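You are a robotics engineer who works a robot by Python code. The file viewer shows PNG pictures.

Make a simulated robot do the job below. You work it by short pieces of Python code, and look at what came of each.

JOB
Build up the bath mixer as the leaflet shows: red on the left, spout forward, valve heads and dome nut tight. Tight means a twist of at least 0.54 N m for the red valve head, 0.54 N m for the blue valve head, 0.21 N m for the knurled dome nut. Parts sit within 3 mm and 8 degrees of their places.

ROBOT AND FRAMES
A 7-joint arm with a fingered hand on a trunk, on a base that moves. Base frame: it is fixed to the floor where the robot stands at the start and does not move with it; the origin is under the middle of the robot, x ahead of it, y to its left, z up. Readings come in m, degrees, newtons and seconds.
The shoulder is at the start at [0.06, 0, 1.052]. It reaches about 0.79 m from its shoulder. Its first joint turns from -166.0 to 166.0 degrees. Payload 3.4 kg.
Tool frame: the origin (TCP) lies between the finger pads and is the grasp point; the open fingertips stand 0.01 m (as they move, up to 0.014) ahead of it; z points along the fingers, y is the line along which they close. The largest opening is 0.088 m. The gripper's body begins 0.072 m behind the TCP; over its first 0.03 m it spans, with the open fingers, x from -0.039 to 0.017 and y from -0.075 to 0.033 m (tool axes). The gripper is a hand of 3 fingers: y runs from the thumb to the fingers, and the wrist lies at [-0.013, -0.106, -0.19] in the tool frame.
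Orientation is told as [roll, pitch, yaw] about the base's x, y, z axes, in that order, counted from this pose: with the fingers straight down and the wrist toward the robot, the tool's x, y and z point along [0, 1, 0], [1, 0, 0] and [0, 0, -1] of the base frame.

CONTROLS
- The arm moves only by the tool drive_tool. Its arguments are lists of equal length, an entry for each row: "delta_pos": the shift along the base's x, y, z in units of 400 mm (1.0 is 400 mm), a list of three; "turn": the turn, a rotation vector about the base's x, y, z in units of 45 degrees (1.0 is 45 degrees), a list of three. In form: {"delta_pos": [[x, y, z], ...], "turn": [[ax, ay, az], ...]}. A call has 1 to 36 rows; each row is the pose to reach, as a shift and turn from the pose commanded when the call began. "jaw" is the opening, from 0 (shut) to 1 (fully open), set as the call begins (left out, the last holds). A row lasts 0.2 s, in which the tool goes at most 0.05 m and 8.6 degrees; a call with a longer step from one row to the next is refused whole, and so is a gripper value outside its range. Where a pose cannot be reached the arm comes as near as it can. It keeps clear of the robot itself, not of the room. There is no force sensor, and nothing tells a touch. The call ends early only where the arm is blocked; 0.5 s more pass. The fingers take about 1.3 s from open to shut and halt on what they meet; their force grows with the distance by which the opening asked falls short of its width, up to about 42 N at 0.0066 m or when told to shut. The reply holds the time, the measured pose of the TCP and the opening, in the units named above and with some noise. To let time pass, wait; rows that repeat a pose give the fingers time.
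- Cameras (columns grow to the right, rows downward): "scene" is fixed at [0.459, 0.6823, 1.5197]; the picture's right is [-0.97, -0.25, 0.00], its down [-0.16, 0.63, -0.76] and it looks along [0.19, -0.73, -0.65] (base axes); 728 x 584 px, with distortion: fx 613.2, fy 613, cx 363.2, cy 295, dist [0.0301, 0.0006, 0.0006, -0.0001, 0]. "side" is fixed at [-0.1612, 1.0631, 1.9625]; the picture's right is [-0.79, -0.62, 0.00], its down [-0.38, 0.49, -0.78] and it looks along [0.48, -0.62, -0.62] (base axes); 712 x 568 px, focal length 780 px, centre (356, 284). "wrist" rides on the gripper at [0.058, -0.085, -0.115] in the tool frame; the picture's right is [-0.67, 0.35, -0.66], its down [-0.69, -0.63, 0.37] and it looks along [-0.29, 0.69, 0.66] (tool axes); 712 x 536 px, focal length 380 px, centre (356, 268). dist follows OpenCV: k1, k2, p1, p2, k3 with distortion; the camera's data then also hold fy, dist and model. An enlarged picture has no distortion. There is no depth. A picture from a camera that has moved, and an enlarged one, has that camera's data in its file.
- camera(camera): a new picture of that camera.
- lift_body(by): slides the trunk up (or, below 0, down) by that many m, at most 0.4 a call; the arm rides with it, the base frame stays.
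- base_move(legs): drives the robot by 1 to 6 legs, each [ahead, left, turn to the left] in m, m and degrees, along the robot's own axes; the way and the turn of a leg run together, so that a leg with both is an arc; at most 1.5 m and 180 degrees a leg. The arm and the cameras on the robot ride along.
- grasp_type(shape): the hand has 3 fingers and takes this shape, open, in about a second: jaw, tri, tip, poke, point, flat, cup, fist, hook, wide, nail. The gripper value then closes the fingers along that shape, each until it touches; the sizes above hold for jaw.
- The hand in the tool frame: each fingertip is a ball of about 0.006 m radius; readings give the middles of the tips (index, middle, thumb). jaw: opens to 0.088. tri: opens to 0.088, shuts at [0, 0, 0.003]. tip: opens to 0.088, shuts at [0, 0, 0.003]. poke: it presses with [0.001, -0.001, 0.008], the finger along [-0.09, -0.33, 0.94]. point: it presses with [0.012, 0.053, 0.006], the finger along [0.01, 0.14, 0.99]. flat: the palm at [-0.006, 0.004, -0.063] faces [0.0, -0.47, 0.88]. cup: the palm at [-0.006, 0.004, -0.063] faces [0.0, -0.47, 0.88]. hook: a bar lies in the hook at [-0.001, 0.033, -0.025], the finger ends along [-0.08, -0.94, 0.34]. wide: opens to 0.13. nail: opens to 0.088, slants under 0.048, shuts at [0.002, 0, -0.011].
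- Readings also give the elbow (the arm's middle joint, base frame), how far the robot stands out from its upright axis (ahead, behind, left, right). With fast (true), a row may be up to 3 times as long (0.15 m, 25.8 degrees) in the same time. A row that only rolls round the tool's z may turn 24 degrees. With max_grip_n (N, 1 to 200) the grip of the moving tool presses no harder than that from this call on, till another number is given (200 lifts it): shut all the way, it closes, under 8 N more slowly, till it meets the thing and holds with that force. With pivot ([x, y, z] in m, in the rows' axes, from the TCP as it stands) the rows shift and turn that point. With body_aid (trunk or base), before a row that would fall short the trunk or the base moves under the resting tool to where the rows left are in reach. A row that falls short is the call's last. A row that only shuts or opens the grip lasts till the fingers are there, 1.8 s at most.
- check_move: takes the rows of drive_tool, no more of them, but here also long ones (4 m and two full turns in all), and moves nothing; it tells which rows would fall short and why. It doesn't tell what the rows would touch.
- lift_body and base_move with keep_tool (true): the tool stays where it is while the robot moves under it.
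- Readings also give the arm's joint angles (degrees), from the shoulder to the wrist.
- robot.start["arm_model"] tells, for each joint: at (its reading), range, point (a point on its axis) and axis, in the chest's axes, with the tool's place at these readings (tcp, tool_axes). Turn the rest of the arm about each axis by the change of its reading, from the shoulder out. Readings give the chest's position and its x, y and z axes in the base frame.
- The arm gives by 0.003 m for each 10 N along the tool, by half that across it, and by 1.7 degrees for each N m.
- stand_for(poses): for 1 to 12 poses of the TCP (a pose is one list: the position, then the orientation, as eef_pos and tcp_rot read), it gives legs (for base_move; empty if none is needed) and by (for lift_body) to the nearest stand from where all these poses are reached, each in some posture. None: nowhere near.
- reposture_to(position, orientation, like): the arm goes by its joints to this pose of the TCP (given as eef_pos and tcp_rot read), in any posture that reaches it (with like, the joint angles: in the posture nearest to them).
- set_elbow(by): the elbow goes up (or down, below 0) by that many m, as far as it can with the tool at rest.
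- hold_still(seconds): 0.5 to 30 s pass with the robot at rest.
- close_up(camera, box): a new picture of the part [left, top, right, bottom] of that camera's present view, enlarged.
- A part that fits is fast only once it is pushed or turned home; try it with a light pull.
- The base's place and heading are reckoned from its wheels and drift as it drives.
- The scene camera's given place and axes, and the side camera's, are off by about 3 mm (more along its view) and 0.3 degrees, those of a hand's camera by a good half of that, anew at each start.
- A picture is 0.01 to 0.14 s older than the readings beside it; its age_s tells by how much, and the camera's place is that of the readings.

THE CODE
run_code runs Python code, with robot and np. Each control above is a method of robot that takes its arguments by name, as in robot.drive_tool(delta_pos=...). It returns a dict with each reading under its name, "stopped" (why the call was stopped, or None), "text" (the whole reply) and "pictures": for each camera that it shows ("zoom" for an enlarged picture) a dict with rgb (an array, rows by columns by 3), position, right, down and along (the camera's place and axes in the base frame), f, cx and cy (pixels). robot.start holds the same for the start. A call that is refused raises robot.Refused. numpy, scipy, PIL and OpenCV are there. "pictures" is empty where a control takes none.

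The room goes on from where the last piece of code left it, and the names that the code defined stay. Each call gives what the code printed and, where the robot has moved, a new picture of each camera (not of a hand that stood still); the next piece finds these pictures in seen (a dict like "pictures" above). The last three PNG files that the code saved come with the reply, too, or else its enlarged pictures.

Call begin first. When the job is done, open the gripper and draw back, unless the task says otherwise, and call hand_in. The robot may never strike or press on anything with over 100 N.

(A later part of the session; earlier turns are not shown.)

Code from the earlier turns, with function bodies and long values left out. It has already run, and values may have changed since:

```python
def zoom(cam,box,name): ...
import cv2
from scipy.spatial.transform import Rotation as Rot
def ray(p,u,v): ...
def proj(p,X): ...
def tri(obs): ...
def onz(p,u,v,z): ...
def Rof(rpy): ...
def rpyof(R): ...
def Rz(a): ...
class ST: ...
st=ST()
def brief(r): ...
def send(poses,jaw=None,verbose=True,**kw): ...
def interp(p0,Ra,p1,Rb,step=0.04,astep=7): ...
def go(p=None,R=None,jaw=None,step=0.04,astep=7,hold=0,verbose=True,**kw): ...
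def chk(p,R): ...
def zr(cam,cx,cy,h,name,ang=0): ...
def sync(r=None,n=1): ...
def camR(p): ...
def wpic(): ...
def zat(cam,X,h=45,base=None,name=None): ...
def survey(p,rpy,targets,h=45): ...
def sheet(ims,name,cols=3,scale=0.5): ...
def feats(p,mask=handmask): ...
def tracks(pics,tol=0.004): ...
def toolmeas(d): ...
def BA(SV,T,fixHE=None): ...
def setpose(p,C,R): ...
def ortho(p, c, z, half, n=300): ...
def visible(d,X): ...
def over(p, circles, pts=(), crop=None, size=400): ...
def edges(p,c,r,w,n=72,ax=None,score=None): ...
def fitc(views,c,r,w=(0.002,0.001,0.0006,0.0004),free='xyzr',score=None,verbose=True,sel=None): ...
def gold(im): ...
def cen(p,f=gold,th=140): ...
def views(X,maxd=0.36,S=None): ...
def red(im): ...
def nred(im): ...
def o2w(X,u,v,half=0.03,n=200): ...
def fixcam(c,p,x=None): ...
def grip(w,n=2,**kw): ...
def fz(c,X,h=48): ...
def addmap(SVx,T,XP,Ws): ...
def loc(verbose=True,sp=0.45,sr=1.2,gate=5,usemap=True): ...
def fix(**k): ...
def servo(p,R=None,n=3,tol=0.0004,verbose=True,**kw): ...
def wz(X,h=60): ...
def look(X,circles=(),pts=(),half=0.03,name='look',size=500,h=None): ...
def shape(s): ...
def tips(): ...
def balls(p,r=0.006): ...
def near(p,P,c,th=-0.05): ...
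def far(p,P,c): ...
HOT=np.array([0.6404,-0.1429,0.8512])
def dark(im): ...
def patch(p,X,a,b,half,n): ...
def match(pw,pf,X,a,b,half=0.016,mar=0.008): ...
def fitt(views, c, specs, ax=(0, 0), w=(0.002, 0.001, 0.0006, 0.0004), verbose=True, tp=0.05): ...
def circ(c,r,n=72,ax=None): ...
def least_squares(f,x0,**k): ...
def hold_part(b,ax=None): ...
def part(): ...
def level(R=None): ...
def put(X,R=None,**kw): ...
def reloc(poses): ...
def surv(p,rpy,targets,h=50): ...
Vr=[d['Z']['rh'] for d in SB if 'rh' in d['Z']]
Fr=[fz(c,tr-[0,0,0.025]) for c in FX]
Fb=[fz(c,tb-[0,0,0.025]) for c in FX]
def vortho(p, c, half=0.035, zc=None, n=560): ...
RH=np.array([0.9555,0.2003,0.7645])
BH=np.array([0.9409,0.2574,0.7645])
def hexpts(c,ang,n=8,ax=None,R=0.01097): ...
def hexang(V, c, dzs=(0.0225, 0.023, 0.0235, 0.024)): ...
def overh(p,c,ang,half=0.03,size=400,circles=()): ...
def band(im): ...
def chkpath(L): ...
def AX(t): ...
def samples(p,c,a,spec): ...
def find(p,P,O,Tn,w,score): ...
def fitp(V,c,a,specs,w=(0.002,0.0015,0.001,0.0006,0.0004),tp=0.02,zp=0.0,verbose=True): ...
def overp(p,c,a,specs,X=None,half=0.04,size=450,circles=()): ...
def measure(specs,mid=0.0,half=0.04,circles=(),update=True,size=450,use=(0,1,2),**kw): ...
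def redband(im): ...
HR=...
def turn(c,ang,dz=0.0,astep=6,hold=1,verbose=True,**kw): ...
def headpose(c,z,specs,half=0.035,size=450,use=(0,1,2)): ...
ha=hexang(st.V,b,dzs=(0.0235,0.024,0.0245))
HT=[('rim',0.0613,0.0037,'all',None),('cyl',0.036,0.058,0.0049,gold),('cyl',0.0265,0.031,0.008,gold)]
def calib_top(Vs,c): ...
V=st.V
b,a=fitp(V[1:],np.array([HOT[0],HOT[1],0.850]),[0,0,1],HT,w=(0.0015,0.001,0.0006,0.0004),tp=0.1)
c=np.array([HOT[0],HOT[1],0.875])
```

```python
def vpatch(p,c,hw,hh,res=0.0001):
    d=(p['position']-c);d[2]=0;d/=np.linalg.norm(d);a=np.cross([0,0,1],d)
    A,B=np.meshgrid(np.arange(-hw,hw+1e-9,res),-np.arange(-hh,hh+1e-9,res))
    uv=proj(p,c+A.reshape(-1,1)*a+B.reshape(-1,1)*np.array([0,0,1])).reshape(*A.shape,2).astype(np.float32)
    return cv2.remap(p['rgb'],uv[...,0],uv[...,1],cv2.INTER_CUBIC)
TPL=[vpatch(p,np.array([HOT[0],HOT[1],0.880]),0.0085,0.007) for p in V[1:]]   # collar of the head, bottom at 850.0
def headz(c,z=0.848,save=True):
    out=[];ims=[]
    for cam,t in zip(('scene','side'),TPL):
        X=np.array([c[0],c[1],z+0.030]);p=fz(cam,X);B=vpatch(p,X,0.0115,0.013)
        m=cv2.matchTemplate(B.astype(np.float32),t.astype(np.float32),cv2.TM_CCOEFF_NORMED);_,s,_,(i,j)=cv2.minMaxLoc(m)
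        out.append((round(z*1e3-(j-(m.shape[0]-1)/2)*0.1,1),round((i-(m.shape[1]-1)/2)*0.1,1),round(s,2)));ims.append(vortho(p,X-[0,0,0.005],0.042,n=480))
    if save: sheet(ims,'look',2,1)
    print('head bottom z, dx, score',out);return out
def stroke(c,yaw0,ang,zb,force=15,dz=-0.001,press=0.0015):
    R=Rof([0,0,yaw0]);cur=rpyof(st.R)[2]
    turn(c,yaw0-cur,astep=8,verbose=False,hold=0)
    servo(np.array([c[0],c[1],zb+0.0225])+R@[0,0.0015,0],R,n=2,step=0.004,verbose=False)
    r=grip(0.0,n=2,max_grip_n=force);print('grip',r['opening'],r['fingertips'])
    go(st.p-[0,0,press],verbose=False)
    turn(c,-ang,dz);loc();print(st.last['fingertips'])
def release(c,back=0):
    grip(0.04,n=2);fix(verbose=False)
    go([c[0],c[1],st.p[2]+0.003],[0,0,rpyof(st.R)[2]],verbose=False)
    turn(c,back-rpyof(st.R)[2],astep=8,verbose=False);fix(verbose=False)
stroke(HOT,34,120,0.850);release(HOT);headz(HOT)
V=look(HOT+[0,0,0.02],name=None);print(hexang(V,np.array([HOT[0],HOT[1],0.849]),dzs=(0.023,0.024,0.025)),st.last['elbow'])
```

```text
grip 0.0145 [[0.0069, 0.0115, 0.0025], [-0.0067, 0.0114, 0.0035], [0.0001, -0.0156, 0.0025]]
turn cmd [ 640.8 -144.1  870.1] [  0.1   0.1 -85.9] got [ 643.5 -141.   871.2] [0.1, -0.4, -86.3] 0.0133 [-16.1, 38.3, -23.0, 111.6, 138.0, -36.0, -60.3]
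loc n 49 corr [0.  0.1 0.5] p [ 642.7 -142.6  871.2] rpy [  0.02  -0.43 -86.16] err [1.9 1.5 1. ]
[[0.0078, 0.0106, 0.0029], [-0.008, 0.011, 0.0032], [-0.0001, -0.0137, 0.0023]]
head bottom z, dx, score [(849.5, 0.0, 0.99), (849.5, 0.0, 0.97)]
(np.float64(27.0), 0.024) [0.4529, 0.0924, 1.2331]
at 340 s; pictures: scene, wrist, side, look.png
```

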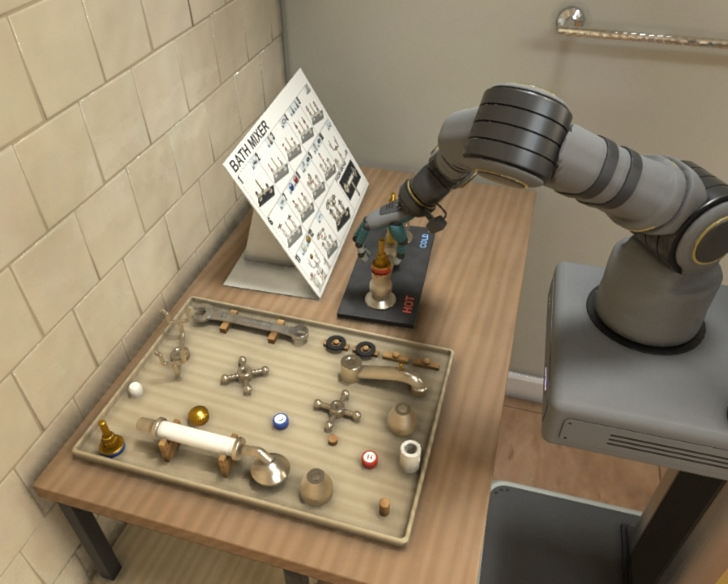

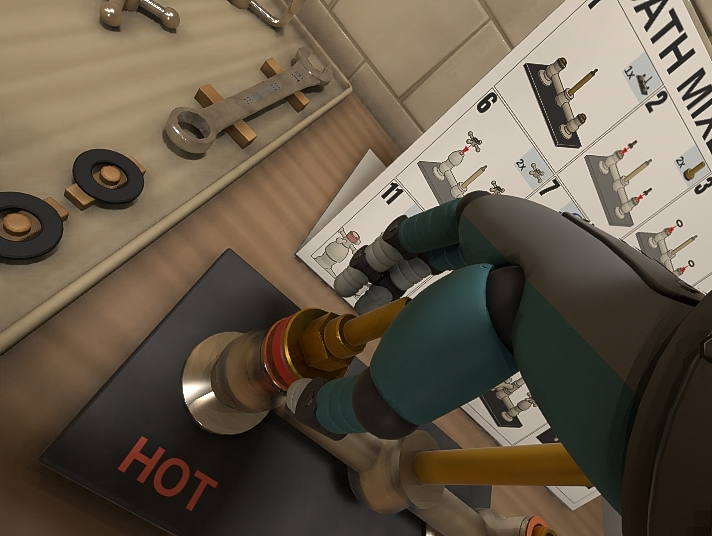

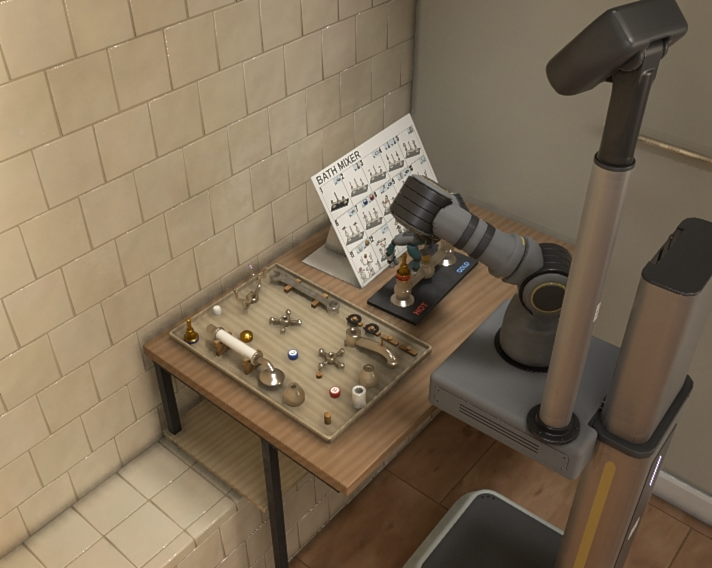

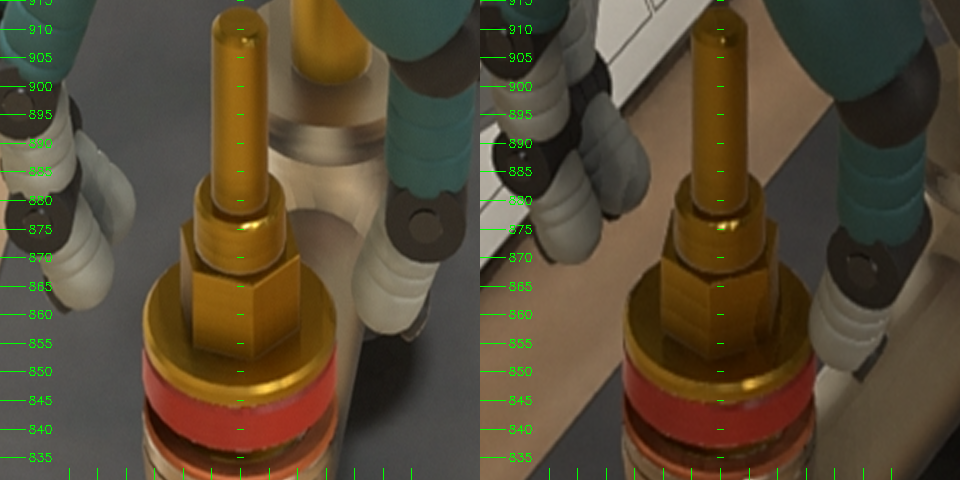

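```python
def hexnow(c,z):
    V=look(np.array([c[0],c[1],z+0.022]),name=None);return hexang(V,np.array([c[0],c[1],z]),dzs=(0.0235,0.024,0.0245))[0]
def rundown(c,z,ha,nmax=10):
    for k in range(nmax):
        y0=(ha+10)%60-10
        stroke(c,y0,120,z,dz=-0.0005,press=0.0008);release(c)
        o=headz(c,z);zn=(o[0][0]+o[1][0])/2000 if min(o[0][2],o[1][2])>0.85 else max(o,key=lambda t:t[2])[0]/1000
        hn=hexnow(c,zn);print('   stroke',k,'dz',round((zn-z)*1e3,2),'hex',ha,'->',hn,st.last['elbow'])
        d=z-zn;z,ha=zn,hn
        if d<0.0003:break
    return z,ha
zh,hh=rundown(HOT,0.8495,27,9)
```

```text
grip 0.0147 [[0.0068, 0.0111, 0.0034], [-0.0068, 0.0113, 0.0033], [0.0003, -0.0149, 0.0023]]
turn cmd [ 640.2 -145.2  870.2] [ -0.3  -0.  -93.4] got [ 638.2 -142.9  870.8] [-0.2, -0.2, -93.1] 0.0136 [-12.3, 38.9, -19.0, 108.8, 140.0, -41.8, -57.6]
loc n 38 corr [ 0.9 -0.4  0.5] p [ 638.2 -143.2  870.2] rpy [ -0.17  -0.3  -93.  ] err [-2.   2.   0.1]
[[0.0073, 0.0112, 0.0024], [-0.0068, 0.0082, 0.0022], [-0.0003, -0.0141, 0.002]]
head bottom z, dx, score [(849.0, 0.0, 0.95), (849.0, 0.0, 0.91)]
   stroke 0 dz -0.5 hex 27 -> -20.0 [0.4561, 0.1015, 1.2221]
grip 0.0123 [[0.0067, 0.0103, 0.0043], [-0.0073, 0.0111, 0.0035], [-0.0001, -0.0155, 0.0014]]
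turn cmd [ 640.9 -145.1  870. ] [ -0.2   0.  -79.9] got [ 639.7 -144.3  872.5] [0.0, -0.2, -80.0] 0.0093 [-55.9, 77.5, -74.6, 115.1, 62.1, 38.4, 37.2]
loc n 66 corr [ 0.3 -0.2 -0.3] p [ 639.6 -144.7  870.8] rpy [ -0.02  -0.1  -79.89] err [-1.3  0.4  0.8]
[[0.0075, 0.0101, 0.0042], [-0.0072, 0.0087, 0.002], [0.0008, -0.0156, 0.0033]]
head bottom z, dx, score [(848.5, 0.0, 0.96), (848.6, 0.0, 0.91)]
   stroke 1 dz -0.45 hex -20.0 -> -13.0 [0.4565, 0.1022, 1.2239]
grip 0.0133 [[0.0083, 0.0096, 0.0042], [-0.0073, 0.011, 0.0024], [0.0011, -0.0142, 0.0018]]
turn cmd [ 640.9 -144.1  869. ] [  0.    0.  -72.8] got [ 639.6 -142.6  871.5] [0.2, 0.1, -72.9] 0.0092 [-55.3, 72.4, -72.4, 117.9, 64.9, 31.9, 26.5]
loc n 70 corr [ 0.8  0.4 -0.2] p [ 639.9 -143.5  870.4] rpy [  0.16   0.17 -72.95] err [-1.   0.5  1.4]
[[0.0094, 0.0102, 0.0036], [-0.0077, 0.0102, 0.0028], [-0.0014, -0.0143, 0.0021]]
head bottom z, dx, score [(848.0, 0.0, 0.96), (848.1, 0.1, 0.92)]
   stroke 2 dz -0.5 hex -13.0 -> 4.0 [0.455, 0.0998, 1.2301]
grip 0.0119 [[0.0068, 0.01, 0.0037], [-0.0076, 0.0106, 0.0029], [-0.0001, -0.0162, 0.003]]
turn cmd [ 638.5 -144.5  869. ] [   0.3   -0.2 -116. ] got [ 639.  -143.1  870.8] [0.1, -0.6, -115.6] 0.0106 [-4.2, 43.9, -10.4, 97.2, 147.5, -58.9, -46.6]
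loc n 9 corr [ 0.7  0.7 -0.4] p [ 638.5 -142.9  870. ] rpy [   0.08   -0.53 -115.71] err [-0.1  1.6  1. ]
[[0.0068, 0.01, 0.0037], [-0.0081, 0.0085, 0.0016], [-0.0018, -0.0154, 0.0023]]
head bottom z, dx, score [(847.6, 0.0, 0.94), (847.8, 0.0, 0.92)]
   stroke 3 dz -0.35 hex 4.0 -> 22.0 [0.348, -0.1448, 1.3128]
grip 0.0128 [[0.008, 0.0112, 0.0029], [-0.0065, 0.0123, 0.0035], [-0.0001, -0.0136, 0.0037]]
turn cmd [ 640.7 -144.8  869. ] [  0.3  -0.3 -97.9] got [ 642.2 -141.6  871.1] [0.5, -0.1, -97.5] 0.012 [-11.0, 40.1, -17.4, 106.4, 141.7, -44.7, -55.0]
loc n 41 corr [-0.2 -0.1 -0. ] p [ 642.  -142.3  869.6] rpy [  0.55  -0.16 -97.52] err [1.3 2.5 0.6]
[[0.0069, 0.0096, 0.0028], [-0.008, 0.0106, 0.0032], [0.0, -0.0133, 0.0028]]
head bottom z, dx, score [(847.2, 0.0, 0.94), (847.2, 0.0, 0.9)]
   stroke 4 dz -0.5 hex 22.0 -> 15.0 [0.3512, -0.1428, 1.3172]
grip 0.0131 [[0.0081, 0.0108, 0.0028], [-0.0066, 0.0112, 0.0029], [0.0002, -0.0151, 0.0023]]
turn cmd [ 639.8 -144.5  868.2] [   0.3   -0.2 -104.9] got [ 640.1 -141.1  869.6] [0.0, -0.4, -105.0] 0.0108 [-52.0, 87.9, -78.9, 102.3, 55.4, 60.1, 67.7]
loc n 26 corr [ 0.1 -0.4  0.7] p [ 639.  -141.9  870. ] rpy [   0.06   -0.46 -104.99] err [-0.8  2.6  1.8]
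[[0.0065, 0.0109, 0.0033], [-0.007, 0.0096, 0.0034], [-0.0009, -0.0126, 0.0022]]
head bottom z, dx, score [(846.7, 0.0, 0.93), (846.8, 0.0, 0.88)]
   stroke 5 dz -0.45 hex 15.0 -> -28.0 [0.4602, 0.1058, 1.2186]
grip 0.013 [[0.0073, 0.0112, 0.0039], [-0.0076, 0.0106, 0.0029], [0.0002, -0.015, 0.0021]]
turn cmd [ 640.4 -144.4  867.3] [  0.3   0.1 -88. ] got [ 641.8 -142.   868.4] [0.4, -0.1, -88.4] 0.0119 [-11.5, 38.7, -17.8, 110.6, 134.6, -38.1, -55.9]
loc n 51 corr [ 0.7 -0.7  0.9] p [ 641.6 -143.2  868.5] rpy [  0.37  -0.22 -88.38] err [1.2 1.2 1.2]
[[0.008, 0.0096, 0.0018], [-0.0076, 0.0123, 0.0031], [-0.0004, -0.0141, 0.0019]]
head bottom z, dx, score [(846.2, 0.0, 0.96), (846.2, -0.1, 0.92)]
   stroke 6 dz -0.55 hex -28.0 -> 28.0 [0.353, -0.1445, 1.3189]
grip 0.0127 [[0.0069, 0.0117, 0.0036], [-0.0072, 0.0104, 0.0029], [-0.0002, -0.0148, 0.002]]
turn cmd [ 640.8 -144.3  867.1] [  0.4  -0.1 -92. ] got [ 639.5 -144.5  870. ] [0.5, -0.7, -92.1] 0.0077 [-54.9, 84.7, -76.3, 109.1, 59.0, 48.2, 53.9]
loc n 60 corr [ 0.5 -0.4 -0.3] p [ 639.3 -145.3  868.9] rpy [  0.5   -0.65 -92.08] err [-1.4 -1.   1.8]
[[0.0081, 0.0085, 0.0028], [-0.0073, 0.0081, 0.0031], [-0.0122, -0.0083, -0.0011]]
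head bottom z, dx, score [(846.1, 0.0, 0.97), (846.1, 0.0, 0.92)]
   stroke 7 dz -0.1 hex 28.0 -> -9.0 [0.3524, -0.1427, 1.3155]
at 456 s; pictures: scene, wrist, side, look.png
```

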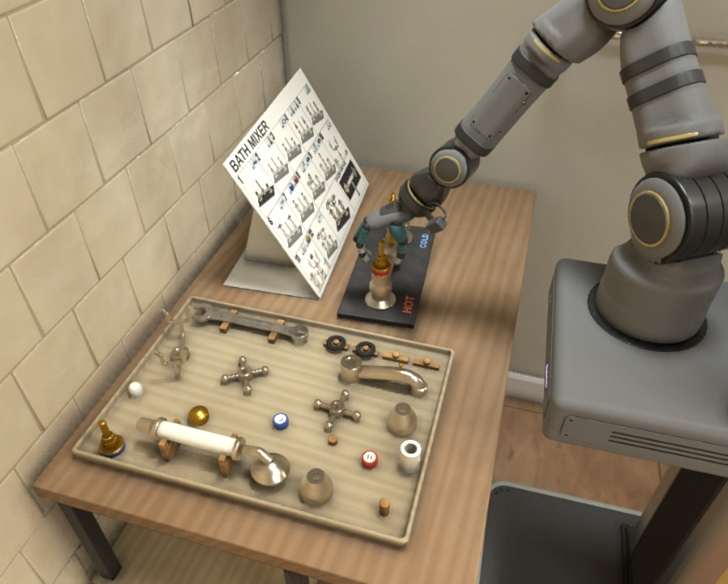

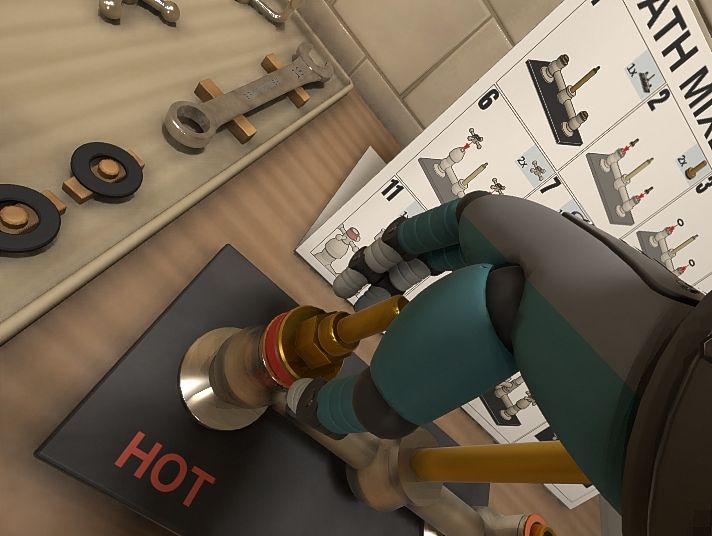

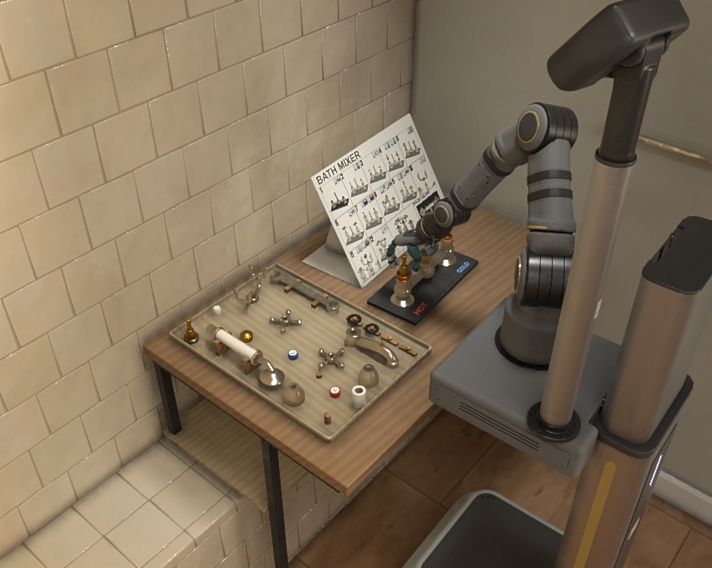

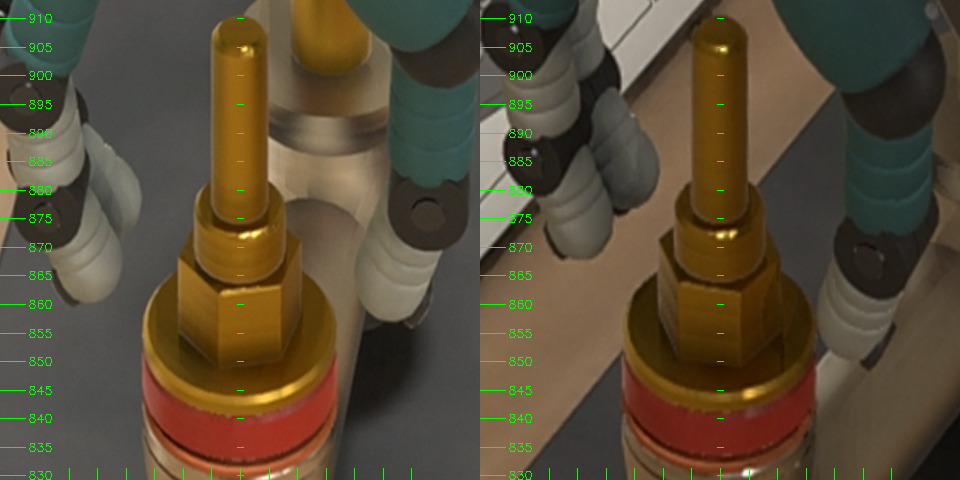

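```python
def tighten(c,ztcp,yaw0,steps,da,wopen=0.05,force=200,dy=0.0008):
    R=Rof([0,0,yaw0]);grip(wopen)
    turn(c,yaw0+6-rpyof(st.R)[2],astep=8,verbose=False,hold=0)
    servo(np.array([c[0],c[1],ztcp])+R@[0,-dy,0],Rz(6)@R,n=2,step=0.004)
    turn(c,-6,astep=3,verbose=False);loc();y00=rpyof(st.mR)[2]-rpyof(st.R)[2]
    r=grip(0.0,n=3,max_grip_n=force);print('grip',r['opening'],r['fingertips']);loc();L=[]
    for k in range(steps):
        r=turn(c,-da,astep=2,verbose=False);loc(verbose=False)
        e=Rot.from_matrix(st.mR@st.R.T).as_rotvec(degrees=True)
        print(k,'cmd %.1f'%rpyof(st.R)[2],'give %.2f'%(e[2]-y00),np.round(e[:2],2),np.round((st.mp-st.p)*1e3,1),r['opening'],np.round(np.array(r['fingertips'])*1e3,1).tolist());L.append(e[2]-y00)
        if r['stopped'] or abs(r['fingertips'][2][0])>0.012:break
    return L
L=tighten(HOT,0.8548,10,8,4)
print(hexnow(HOT,0.846));look(HOT+[0,0,0.01],half=0.04,size=450)
```

```text
servo 1 [ 639.8 -142.9  854.7] [ 0.35 -0.16 16.21] open 0.0481 q [75.3, 49.4, 48.4, 119.0, -35.5, 4.1, -26.4]
loc n 60 corr [ 0.3 -0.8  0.8] p [ 640.1 -142.7  854.6] rpy [ 0.4  -0.24 10.12] err [ 0.2  0.2 -0.1]
grip 0.0206 [[0.009, 0.0182, 0.0026], [-0.0086, 0.0188, 0.0033], [0.001, -0.0189, 0.0019]]
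loc n 66 corr [-0.2 -1.   0.3] p [ 639.9 -143.7  854.7] rpy [ 0.41 -0.18 10.01] err [ 0.1 -0.8 -0. ]
0 cmd 6.2 give 0.30 [ 0.06 -0.  ] [ 0.4 -0.2 -0.2] 0.02 [[10.6, 17.3, 3.3], [-8.6, 18.8, 3.3], [-0.6, -19.0, 2.1]]
1 cmd 2.2 give 0.18 [ 0.11 -0.12] [ 0.3 -0.3 -0.1] 0.019 [[10.6, 17.3, 3.3], [-6.1, 18.2, 3.2], [-1.6, -18.8, 2.7]]
2 cmd -1.8 give 0.55 [ 0.08 -0.26] [ 0.2  0.1 -0.2] 0.0185 [[9.3, 15.8, 3.6], [-5.6, 19.2, 2.3], [-2.7, -19.1, 1.5]]
3 cmd -5.8 give 0.90 [ 0.05 -0.06] [ 0.4  2.2 -0.3] 0.0188 [[5.7, 16.9, 2.5], [-8.0, 18.8, 3.2], [-5.0, -19.4, 2.1]]
4 cmd -9.8 give 0.92 [-0.   -0.05] [ 0.7  2.2 -0.6] 0.0191 [[5.7, 16.9, 2.5], [-8.0, 18.8, 3.2], [-4.3, -19.3, 1.0]]
5 cmd -13.8 give 1.40 [ 0.02 -0.28] [ 0.9  1.9 -0.2] 0.019 [[5.7, 16.9, 2.5], [-7.0, 19.0, 3.1], [-4.3, -19.3, 1.0]]
6 cmd -17.8 give 1.50 [-0.07 -0.13] [ 0.8  1.7 -0.4] 0.0189 [[6.8, 17.2, 2.8], [-7.0, 19.0, 3.1], [-4.3, -19.3, 1.0]]
7 cmd -21.8 give 1.16 [-0.12 -0.3 ] [ 0.8 -1.7  0.1] 0.0183 [[6.7, 18.5, 3.2], [-7.6, 15.9, 3.4], [-3.3, -20.2, 2.4]]
-16.0
at 470 s; pictures: scene, wrist, side, look.png
```

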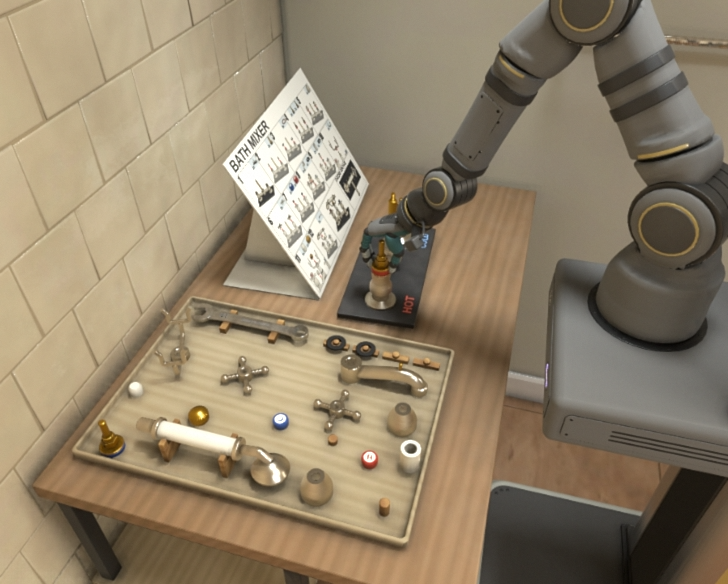

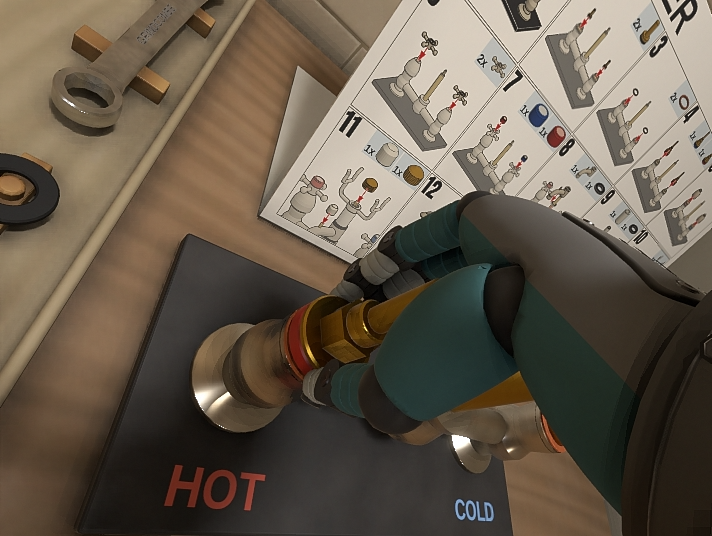

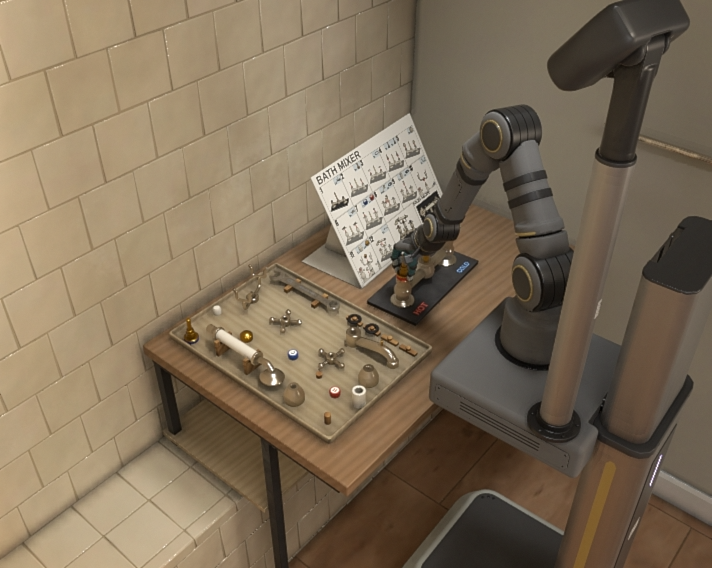

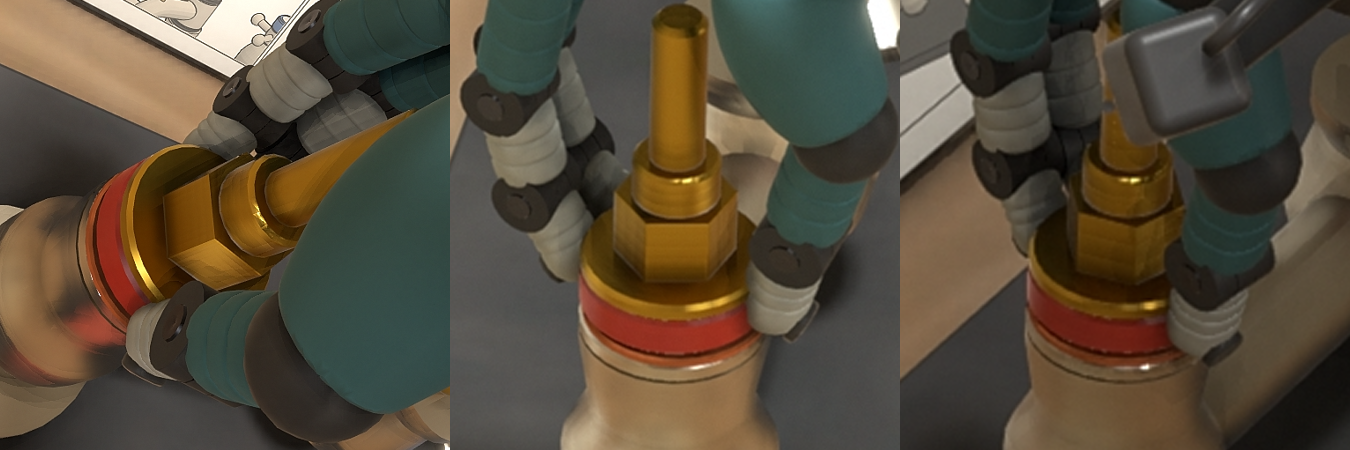

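```python
def more(c,steps,da):
    for k in range(steps):
        r=turn(c,-da,astep=2,verbose=False);loc(verbose=False)
        e=Rot.from_matrix(st.mR@st.R.T).as_rotvec(degrees=True)
        print(k,'cmd %.1f'%rpyof(st.R)[2],'give %.2f'%e[2],np.round(e[:2],2),np.round((st.mp-st.p)*1e3,1),r['opening'],np.round(np.array(r['fingertips'])*1e3,1).tolist(),'hex',hexnow(c,0.846))
        if r['stopped'] or abs(r['fingertips'][2][0])>0.012:break
def springback(w=0.05):
    loc(verbose=False);R1_=st.mR.copy();p1=st.mp.copy();y1=st.last['tcp_rot'][2];r=grip(w,n=3);loc(verbose=False)
    d=Rot.from_matrix(R1_@st.mR.T).as_rotvec(degrees=True);print('spring-back',np.round(d,2),'reading',round(y1-r['tcp_rot'][2],2),'-> N m',round(d[2]/1.7,2),np.round((p1-st.mp)*1e3,1))
more(HOT,4,4);springback();fix();print(hexnow(HOT,0.846));headz(HOT,0.846)
```

```text
0 cmd -25.8 give 0.82 [-0.31 -0.23] [ 0.6 -2.1 -0.1] 0.0183 [[6.7, 18.5, 3.2], [-7.6, 15.9, 3.4], [-4.6, -19.5, 1.2]] hex -18.0
1 cmd -29.8 give -0.06 [-0.38 -0.14] [-3.7 -6.6 -0.7] 0.0174 [[5.5, 20.0, 2.9], [-10.2, 7.4, 0.3], [-0.3, -17.1, 2.2]] hex -16.0
2 cmd -33.8 give -0.79 [-0.41 -0.51] [  5.5 -11.6   2.9] 0.004 [[7.1, 9.1, 3.2], [-8.0, 5.1, -0.8], [-8.8, 5.3, -4.1]] hex -16.0
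3 cmd -37.8 give -0.46 [-0.71 -0.99] [  5.9 -11.6   2.9] 0.0016 [[7.7, 8.2, 4.0], [-8.0, 5.8, 1.5], [-9.4, 5.9, -3.6]] hex -18.0
spring-back [-0.66 -1.   -0.25] reading -0.3 -> N m -0.15 [  5.1 -11.2   3.9]
loc n 94 corr [ 0.3  0.3 -0.2] p [ 640.8 -142.8  853.7] rpy [  0.33  -0.18 -37.98] err [ 0.8 -0.4 -1. ]
-16.0
head bottom z, dx, score [(845.9, -0.1, 0.66), (840.0, -2.6, 0.35)]
at 475 s; pictures: scene, wrist, side, look.png
```

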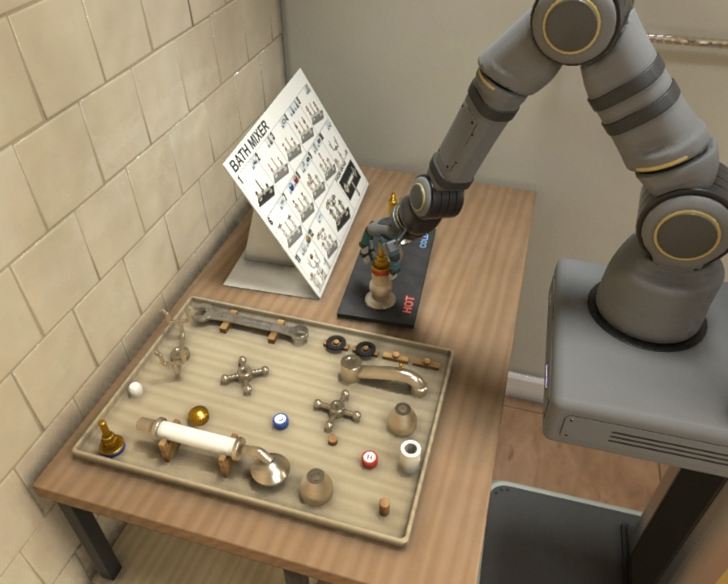

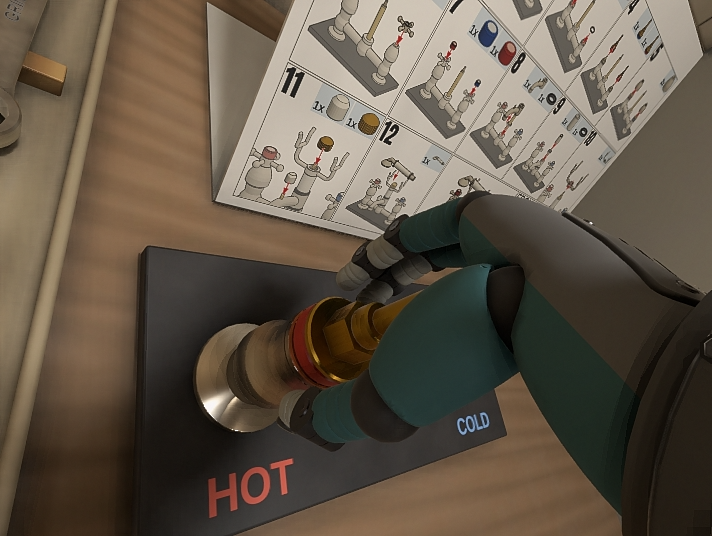

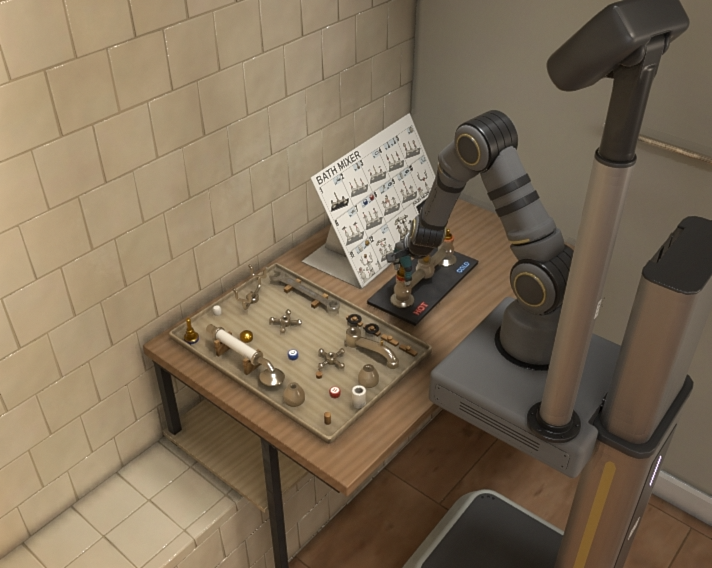

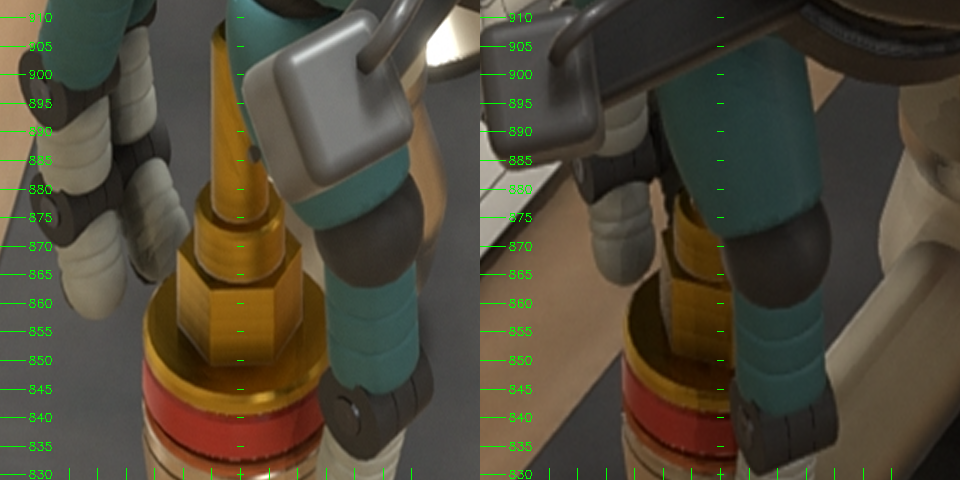

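```python
def tighten2(c,ztcp,yaw0,steps,da,wopen=0.05,force=200,dy=0.0008,goal=1.35):
    R=Rof([0,0,yaw0]);grip(wopen)
    turn(c,yaw0+8-rpyof(st.R)[2],astep=8,verbose=False,hold=0)
    servo(np.array([c[0],c[1],ztcp])+R@[0,-dy,0],Rz(8)@R,n=3,step=0.004)
    turn(c,-8,astep=3,verbose=False);loc(verbose=False);y00=rpyof(st.mR)[2]-rpyof(st.R)[2];e0=st.mp-st.p
    r=grip(0.0,n=3,max_grip_n=force);print('y00 %.2f'%y00,'grip',r['opening'],r['fingertips']);last=0
    for k in range(steps):
        r=turn(c,-da,astep=2,verbose=False);loc(verbose=False)
        e=Rot.from_matrix(st.mR@st.R.T).as_rotvec(degrees=True);d=st.mR.T@(st.mp-st.p-e0)*1e3;g=e[2]-y00
        print(k,'cmd %.1f'%rpyof(st.R)[2],'give %.2f'%g,np.round(d,1),r['opening'],np.round(np.array(r['fingertips'])*1e3,1).tolist())
        if r['stopped'] or abs(r['fingertips'][2][0])>0.007 or np.hypot(d[0],d[1])>3 or g>goal or g<last-0.3:break
        last=max(last,g)
    springback(wopen);fix(verbose=False)
tighten2(HOT,0.8548,20,10,3);print(hexnow(HOT,0.846));headz(HOT,0.846)
```

```text
servo 2 [ 639.4 -142.6  854.8] [-0.04 -0.33 28.1 ] open 0.05 q [83.9, 60.9, 58.5, 114.6, -44.7, 16.7, -35.4]
y00 -0.06 grip 0.0227 [[0.0084, 0.0182, 0.0028], [-0.0101, 0.0195, 0.0027], [0.0016, -0.0184, 0.0016]]
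0 cmd 17.1 give -0.09 [ 0.7  0.6 -0.1] 0.0206 [[4.9, 18.6, 2.7], [-8.5, 19.3, 3.0], [-0.9, -19.1, 2.3]]
1 cmd 14.1 give 0.47 [ 1.2  0.9 -0.1] 0.02 [[5.1, 18.9, 2.8], [-8.5, 19.3, 3.0], [-2.5, -19.0, 2.0]]
2 cmd 11.1 give 0.50 [ 1.6  1.  -0.1] 0.0198 [[5.1, 18.9, 2.8], [-6.6, 19.4, 2.6], [-3.2, -19.0, 1.8]]
3 cmd 8.1 give 0.47 [ 2.1  0.8 -0.6] 0.02 [[5.1, 18.9, 2.8], [-7.1, 18.9, 4.4], [-5.3, -19.0, 1.4]]
4 cmd 5.1 give 0.59 [ 0.8  1.3 -0.5] 0.0196 [[3.2, 19.2, 3.5], [-7.1, 18.9, 4.4], [-3.9, -19.2, 1.7]]
5 cmd 2.1 give 0.33 [ 0.1  1.2 -0.6] 0.0201 [[3.2, 19.2, 3.5], [-9.2, 18.4, 2.9], [-3.9, -19.2, 1.7]]
6 cmd -0.9 give 0.62 [-0.5  1.6 -0.8] 0.0198 [[3.2, 19.2, 3.5], [-7.2, 18.4, 2.5], [-3.9, -19.2, 1.7]]
7 cmd -3.9 give -0.39 [-7.   1.1 -0.6] 0.0182 [[7.3, 19.4, 3.1], [-8.0, 14.3, 3.0], [-0.2, -18.7, 1.3]]
spring-back [-0.1  -0.04 -0.27] reading -0.2 -> N m -0.16 [-0.3 -7.5  0.1]
-15.0
head bottom z, dx, score [(846.0, 0.0, 0.9), (846.1, 0.0, 0.86)]
at 492 s; pictures: scene, wrist, side, look.png
```

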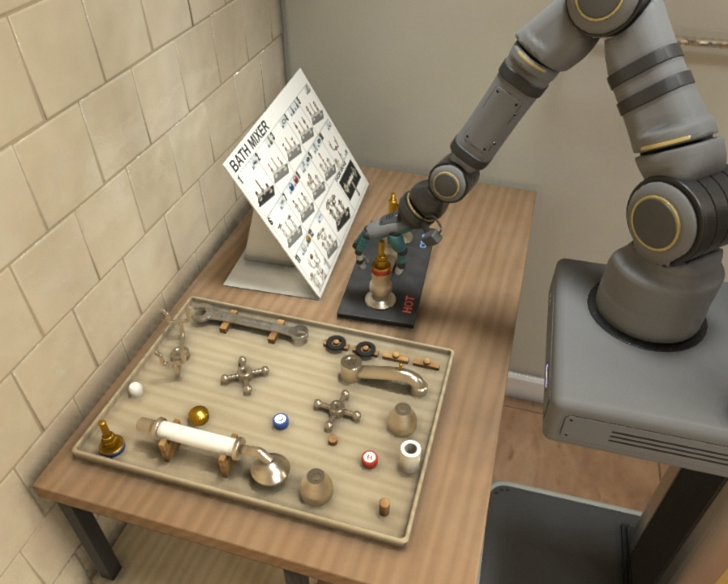

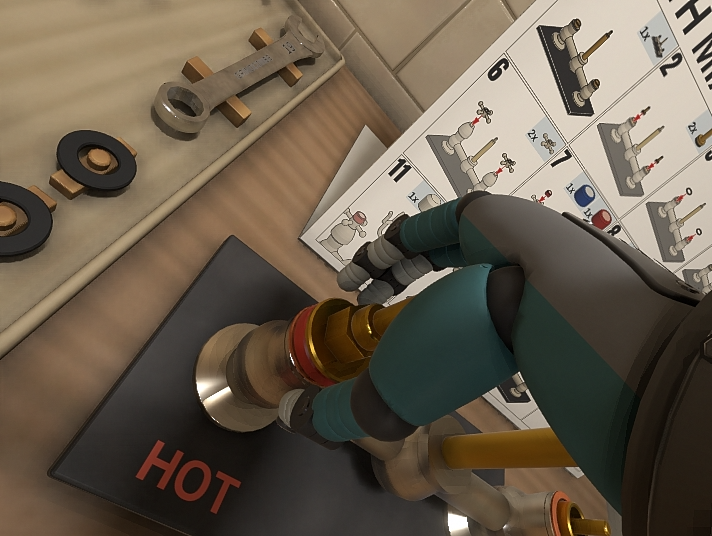

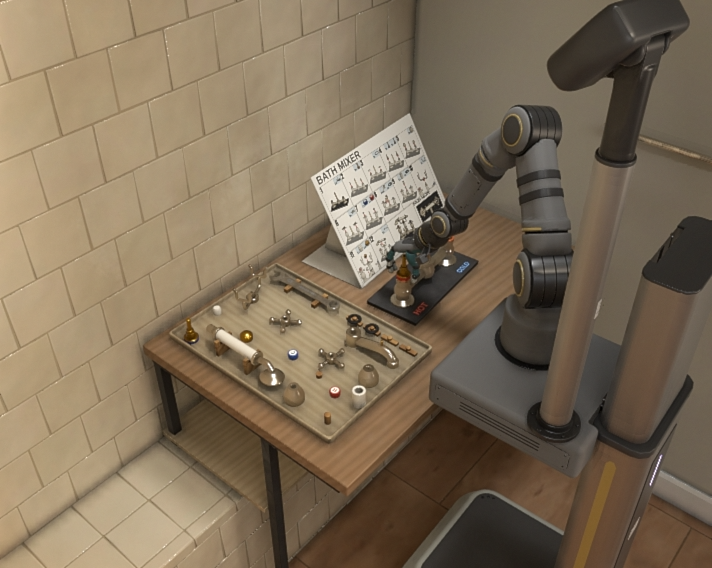

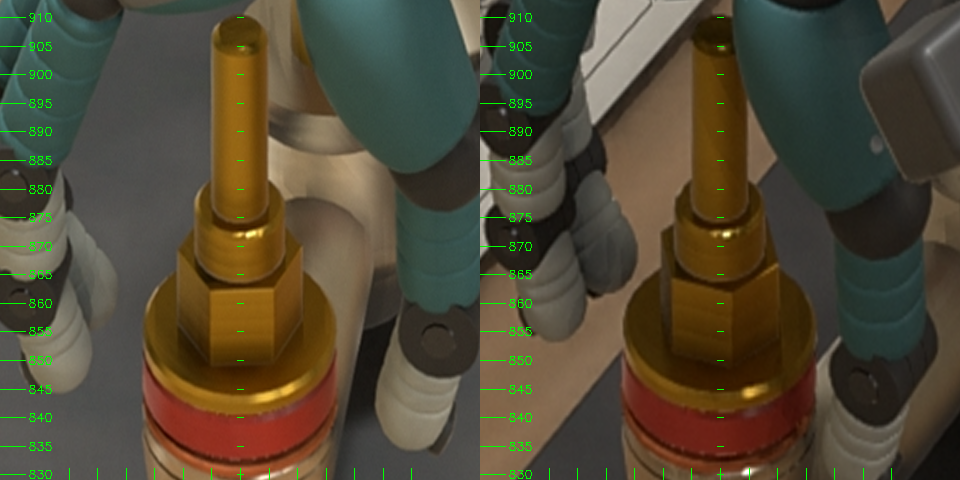

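```python
go(st.p+[0,0,0.10],step=0.015,verbose=False);go([0.62,-0.03,0.98],[0,0,0],verbose=False)
def drive(x,y):
    c=st.last['robot x, y, heading'];dx,dy=x-c[0],y-c[1];h=np.radians(c[2])
    r=robot.base_move(legs=[[dx*np.cos(h)+dy*np.sin(h),-dx*np.sin(h)+dy*np.cos(h),0]]);print(brief(r),r['robot x, y, heading']);sync(r)
drive(0.31,0.02)
reloc([([0.74,-0.08,0.99],[0,0,-25]),([0.72,-0.12,1.0],[0,0,-10]),([0.74,-0.05,0.98],[0,0,-30])])
grip(0.036);Rg=Rof([0,0,9])
go([0.9,0.22,0.9],Rg,verbose=False);go([BH[0],BH[1],0.87],Rg,verbose=False)
servo([BH[0],BH[1],0.845],Rg,n=2)
def blueband(im): return (im[...,2]-im[...,0]*0.9)/(im[...,2]+im[...,0]+10)*150
HB=[('rim',0,0.0164,'near',blueband)]+HR[1:]
V=look(BH+[0,0,0.025],name=None,half=0.045)
b,a=fitp(V[:1],BH,[0,0,1],HB+HT[:1],w=(0.002,0.001,0.0006,0.0004),tp=3,zp=1);print(hexang(V[:1],b,dzs=(0.0235,0.024,0.0245)))
sheet([overp(p,b,a,HB+HT[:1],BH+[0,0,0.025],0.045) for p in V],'look',3,1)
```

```text
t=497.2 pos=[ 0.7431 -0.0005  0.9831] rot=[0.3 0.1 0. ] open=0.0504 stop=None q=[95.2, 5.9, 88.6, 137.1, -5.2, 6.2, -3.4] [0.3097, 0.0239, 0.2]
loc n 55 corr [ 0.5 -0.2 -0.7] p [741.7 -82.4 987.2] rpy [  0.05   0.32 -25.41] err [ 1.7 -2.4 -2.8]
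loc n 119 corr [-0.1 -1.   0.8] p [ 721.4 -122.1  998.4] rpy [ 0.16  0.29 -9.97] err [ 1.4 -2.1 -1.6]
loc n 47 corr [-0.3 -1.  -0.8] p [741.1 -52.3 975.9] rpy [ -0.01  -0.12 -29.91] err [ 1.1 -2.3 -4.1]
[[ 0.0897  0.0681 -0.2007]
 [-0.0056  0.0142 -0.0943]
 [ 0.0733 -0.0604  0.0712]]
[[ 0.0847 -0.5769 -0.8697]
 [-0.4699 -1.3852  0.5796]
 [-0.5894 -1.4041 -1.0165]]
loc n 40 corr [ 0.1 -0.1 -0.4] p [741.4 -52.1 976.1] rpy [ -0.06  -0.06 -30.04] err [ 1.4 -2.1 -3.9]
servo 1 [939.9 256.4 845.2] [-0.14  0.    9.19] open 0.0361 q [132.2, -71.1, 137.7, 66.6, 59.7, 22.8, -17.0]
fitp [939.7  256.64 766.61  -0.01   0.02] n 125 med 0.107
(np.float64(2.0), 0.0235)
at 507 s; pictures: scene, wrist, side, look.png
```

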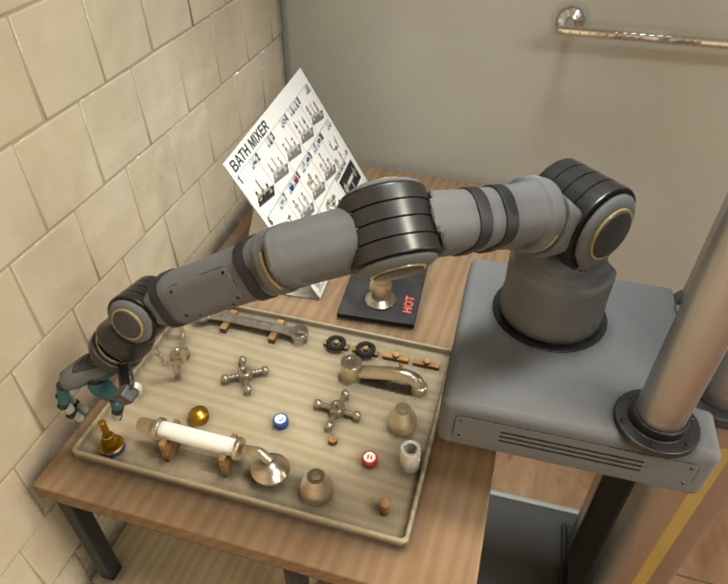

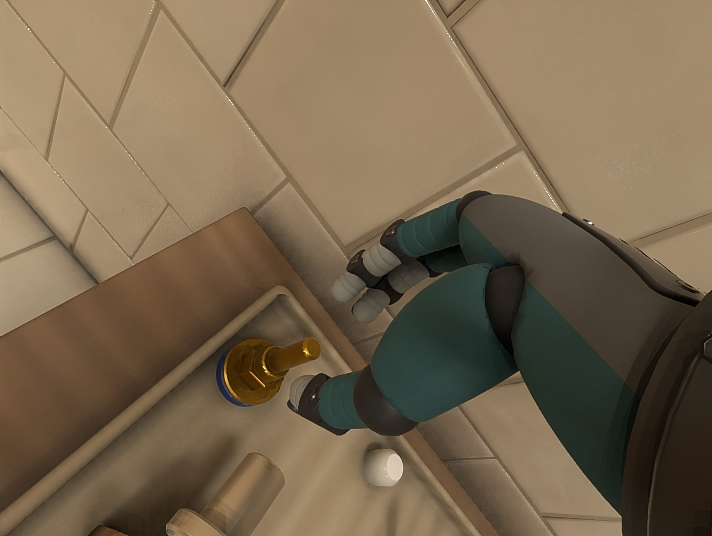

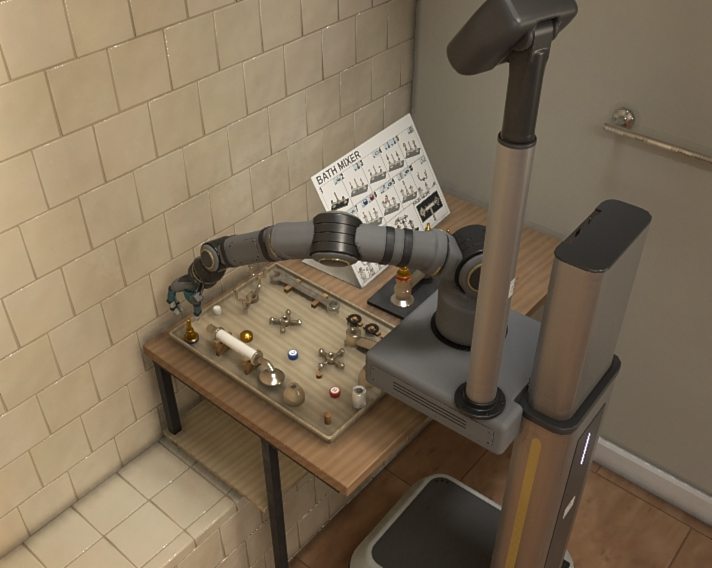

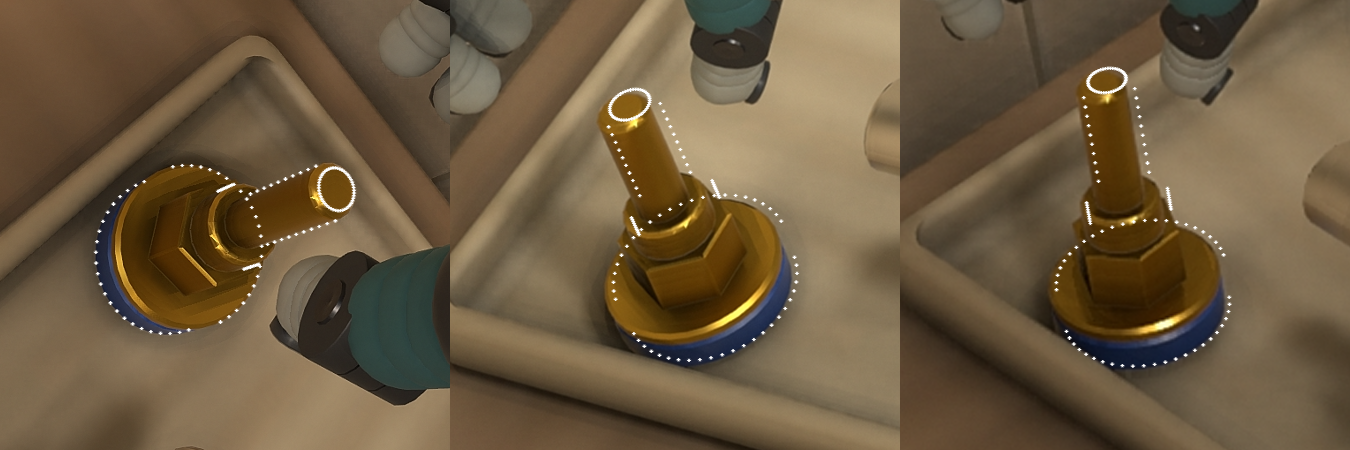

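```python
BHw=b.copy()
g=np.array([0.90,0.245,0.81]);V=look(g,name=None,half=0.045,h=110)
sheet([over(p,[],[g],crop=(g,0.045),size=450) for p in V],'look',3,1)
def crop2px(p,X,half,size,u,v):
    uv=proj(p,X);hp=half*p['f']/((X-p['position'])@p['along']);return (p,*(uv-hp+np.array([u,v])*2*hp/size))
print(chkpath([([BH[0],BH[1],0.845],[0,0,66]),([BH[0],BH[1],0.787],[0,0,66])]))
print(chkpath([([BH[0],BH[1],0.787],[0,0,6])]))
print(hexang([wz(BH+[0,0,0.02],45)]+Fb,BHw,dzs=(0.022,0.023,0.024,0.025)),hexang(Fb,BH,dzs=(0.023,0.024,0.025)))
```

```text
(5, 'would fall short: row 5 (row 5: joint 2, 3 at its end (1 is at the shoulder); short by 0.04 m and 0.0 degrees; another posture of the arm reaches the last pose; with body_aid the robot looks for a place from which the rows are in reach)')
(1, 'every row is in reach')
(np.float64(-9.0), 0.024) (np.float64(9.0), 0.025)
at 507 s; pictures: scene, wrist, side, look.png
```

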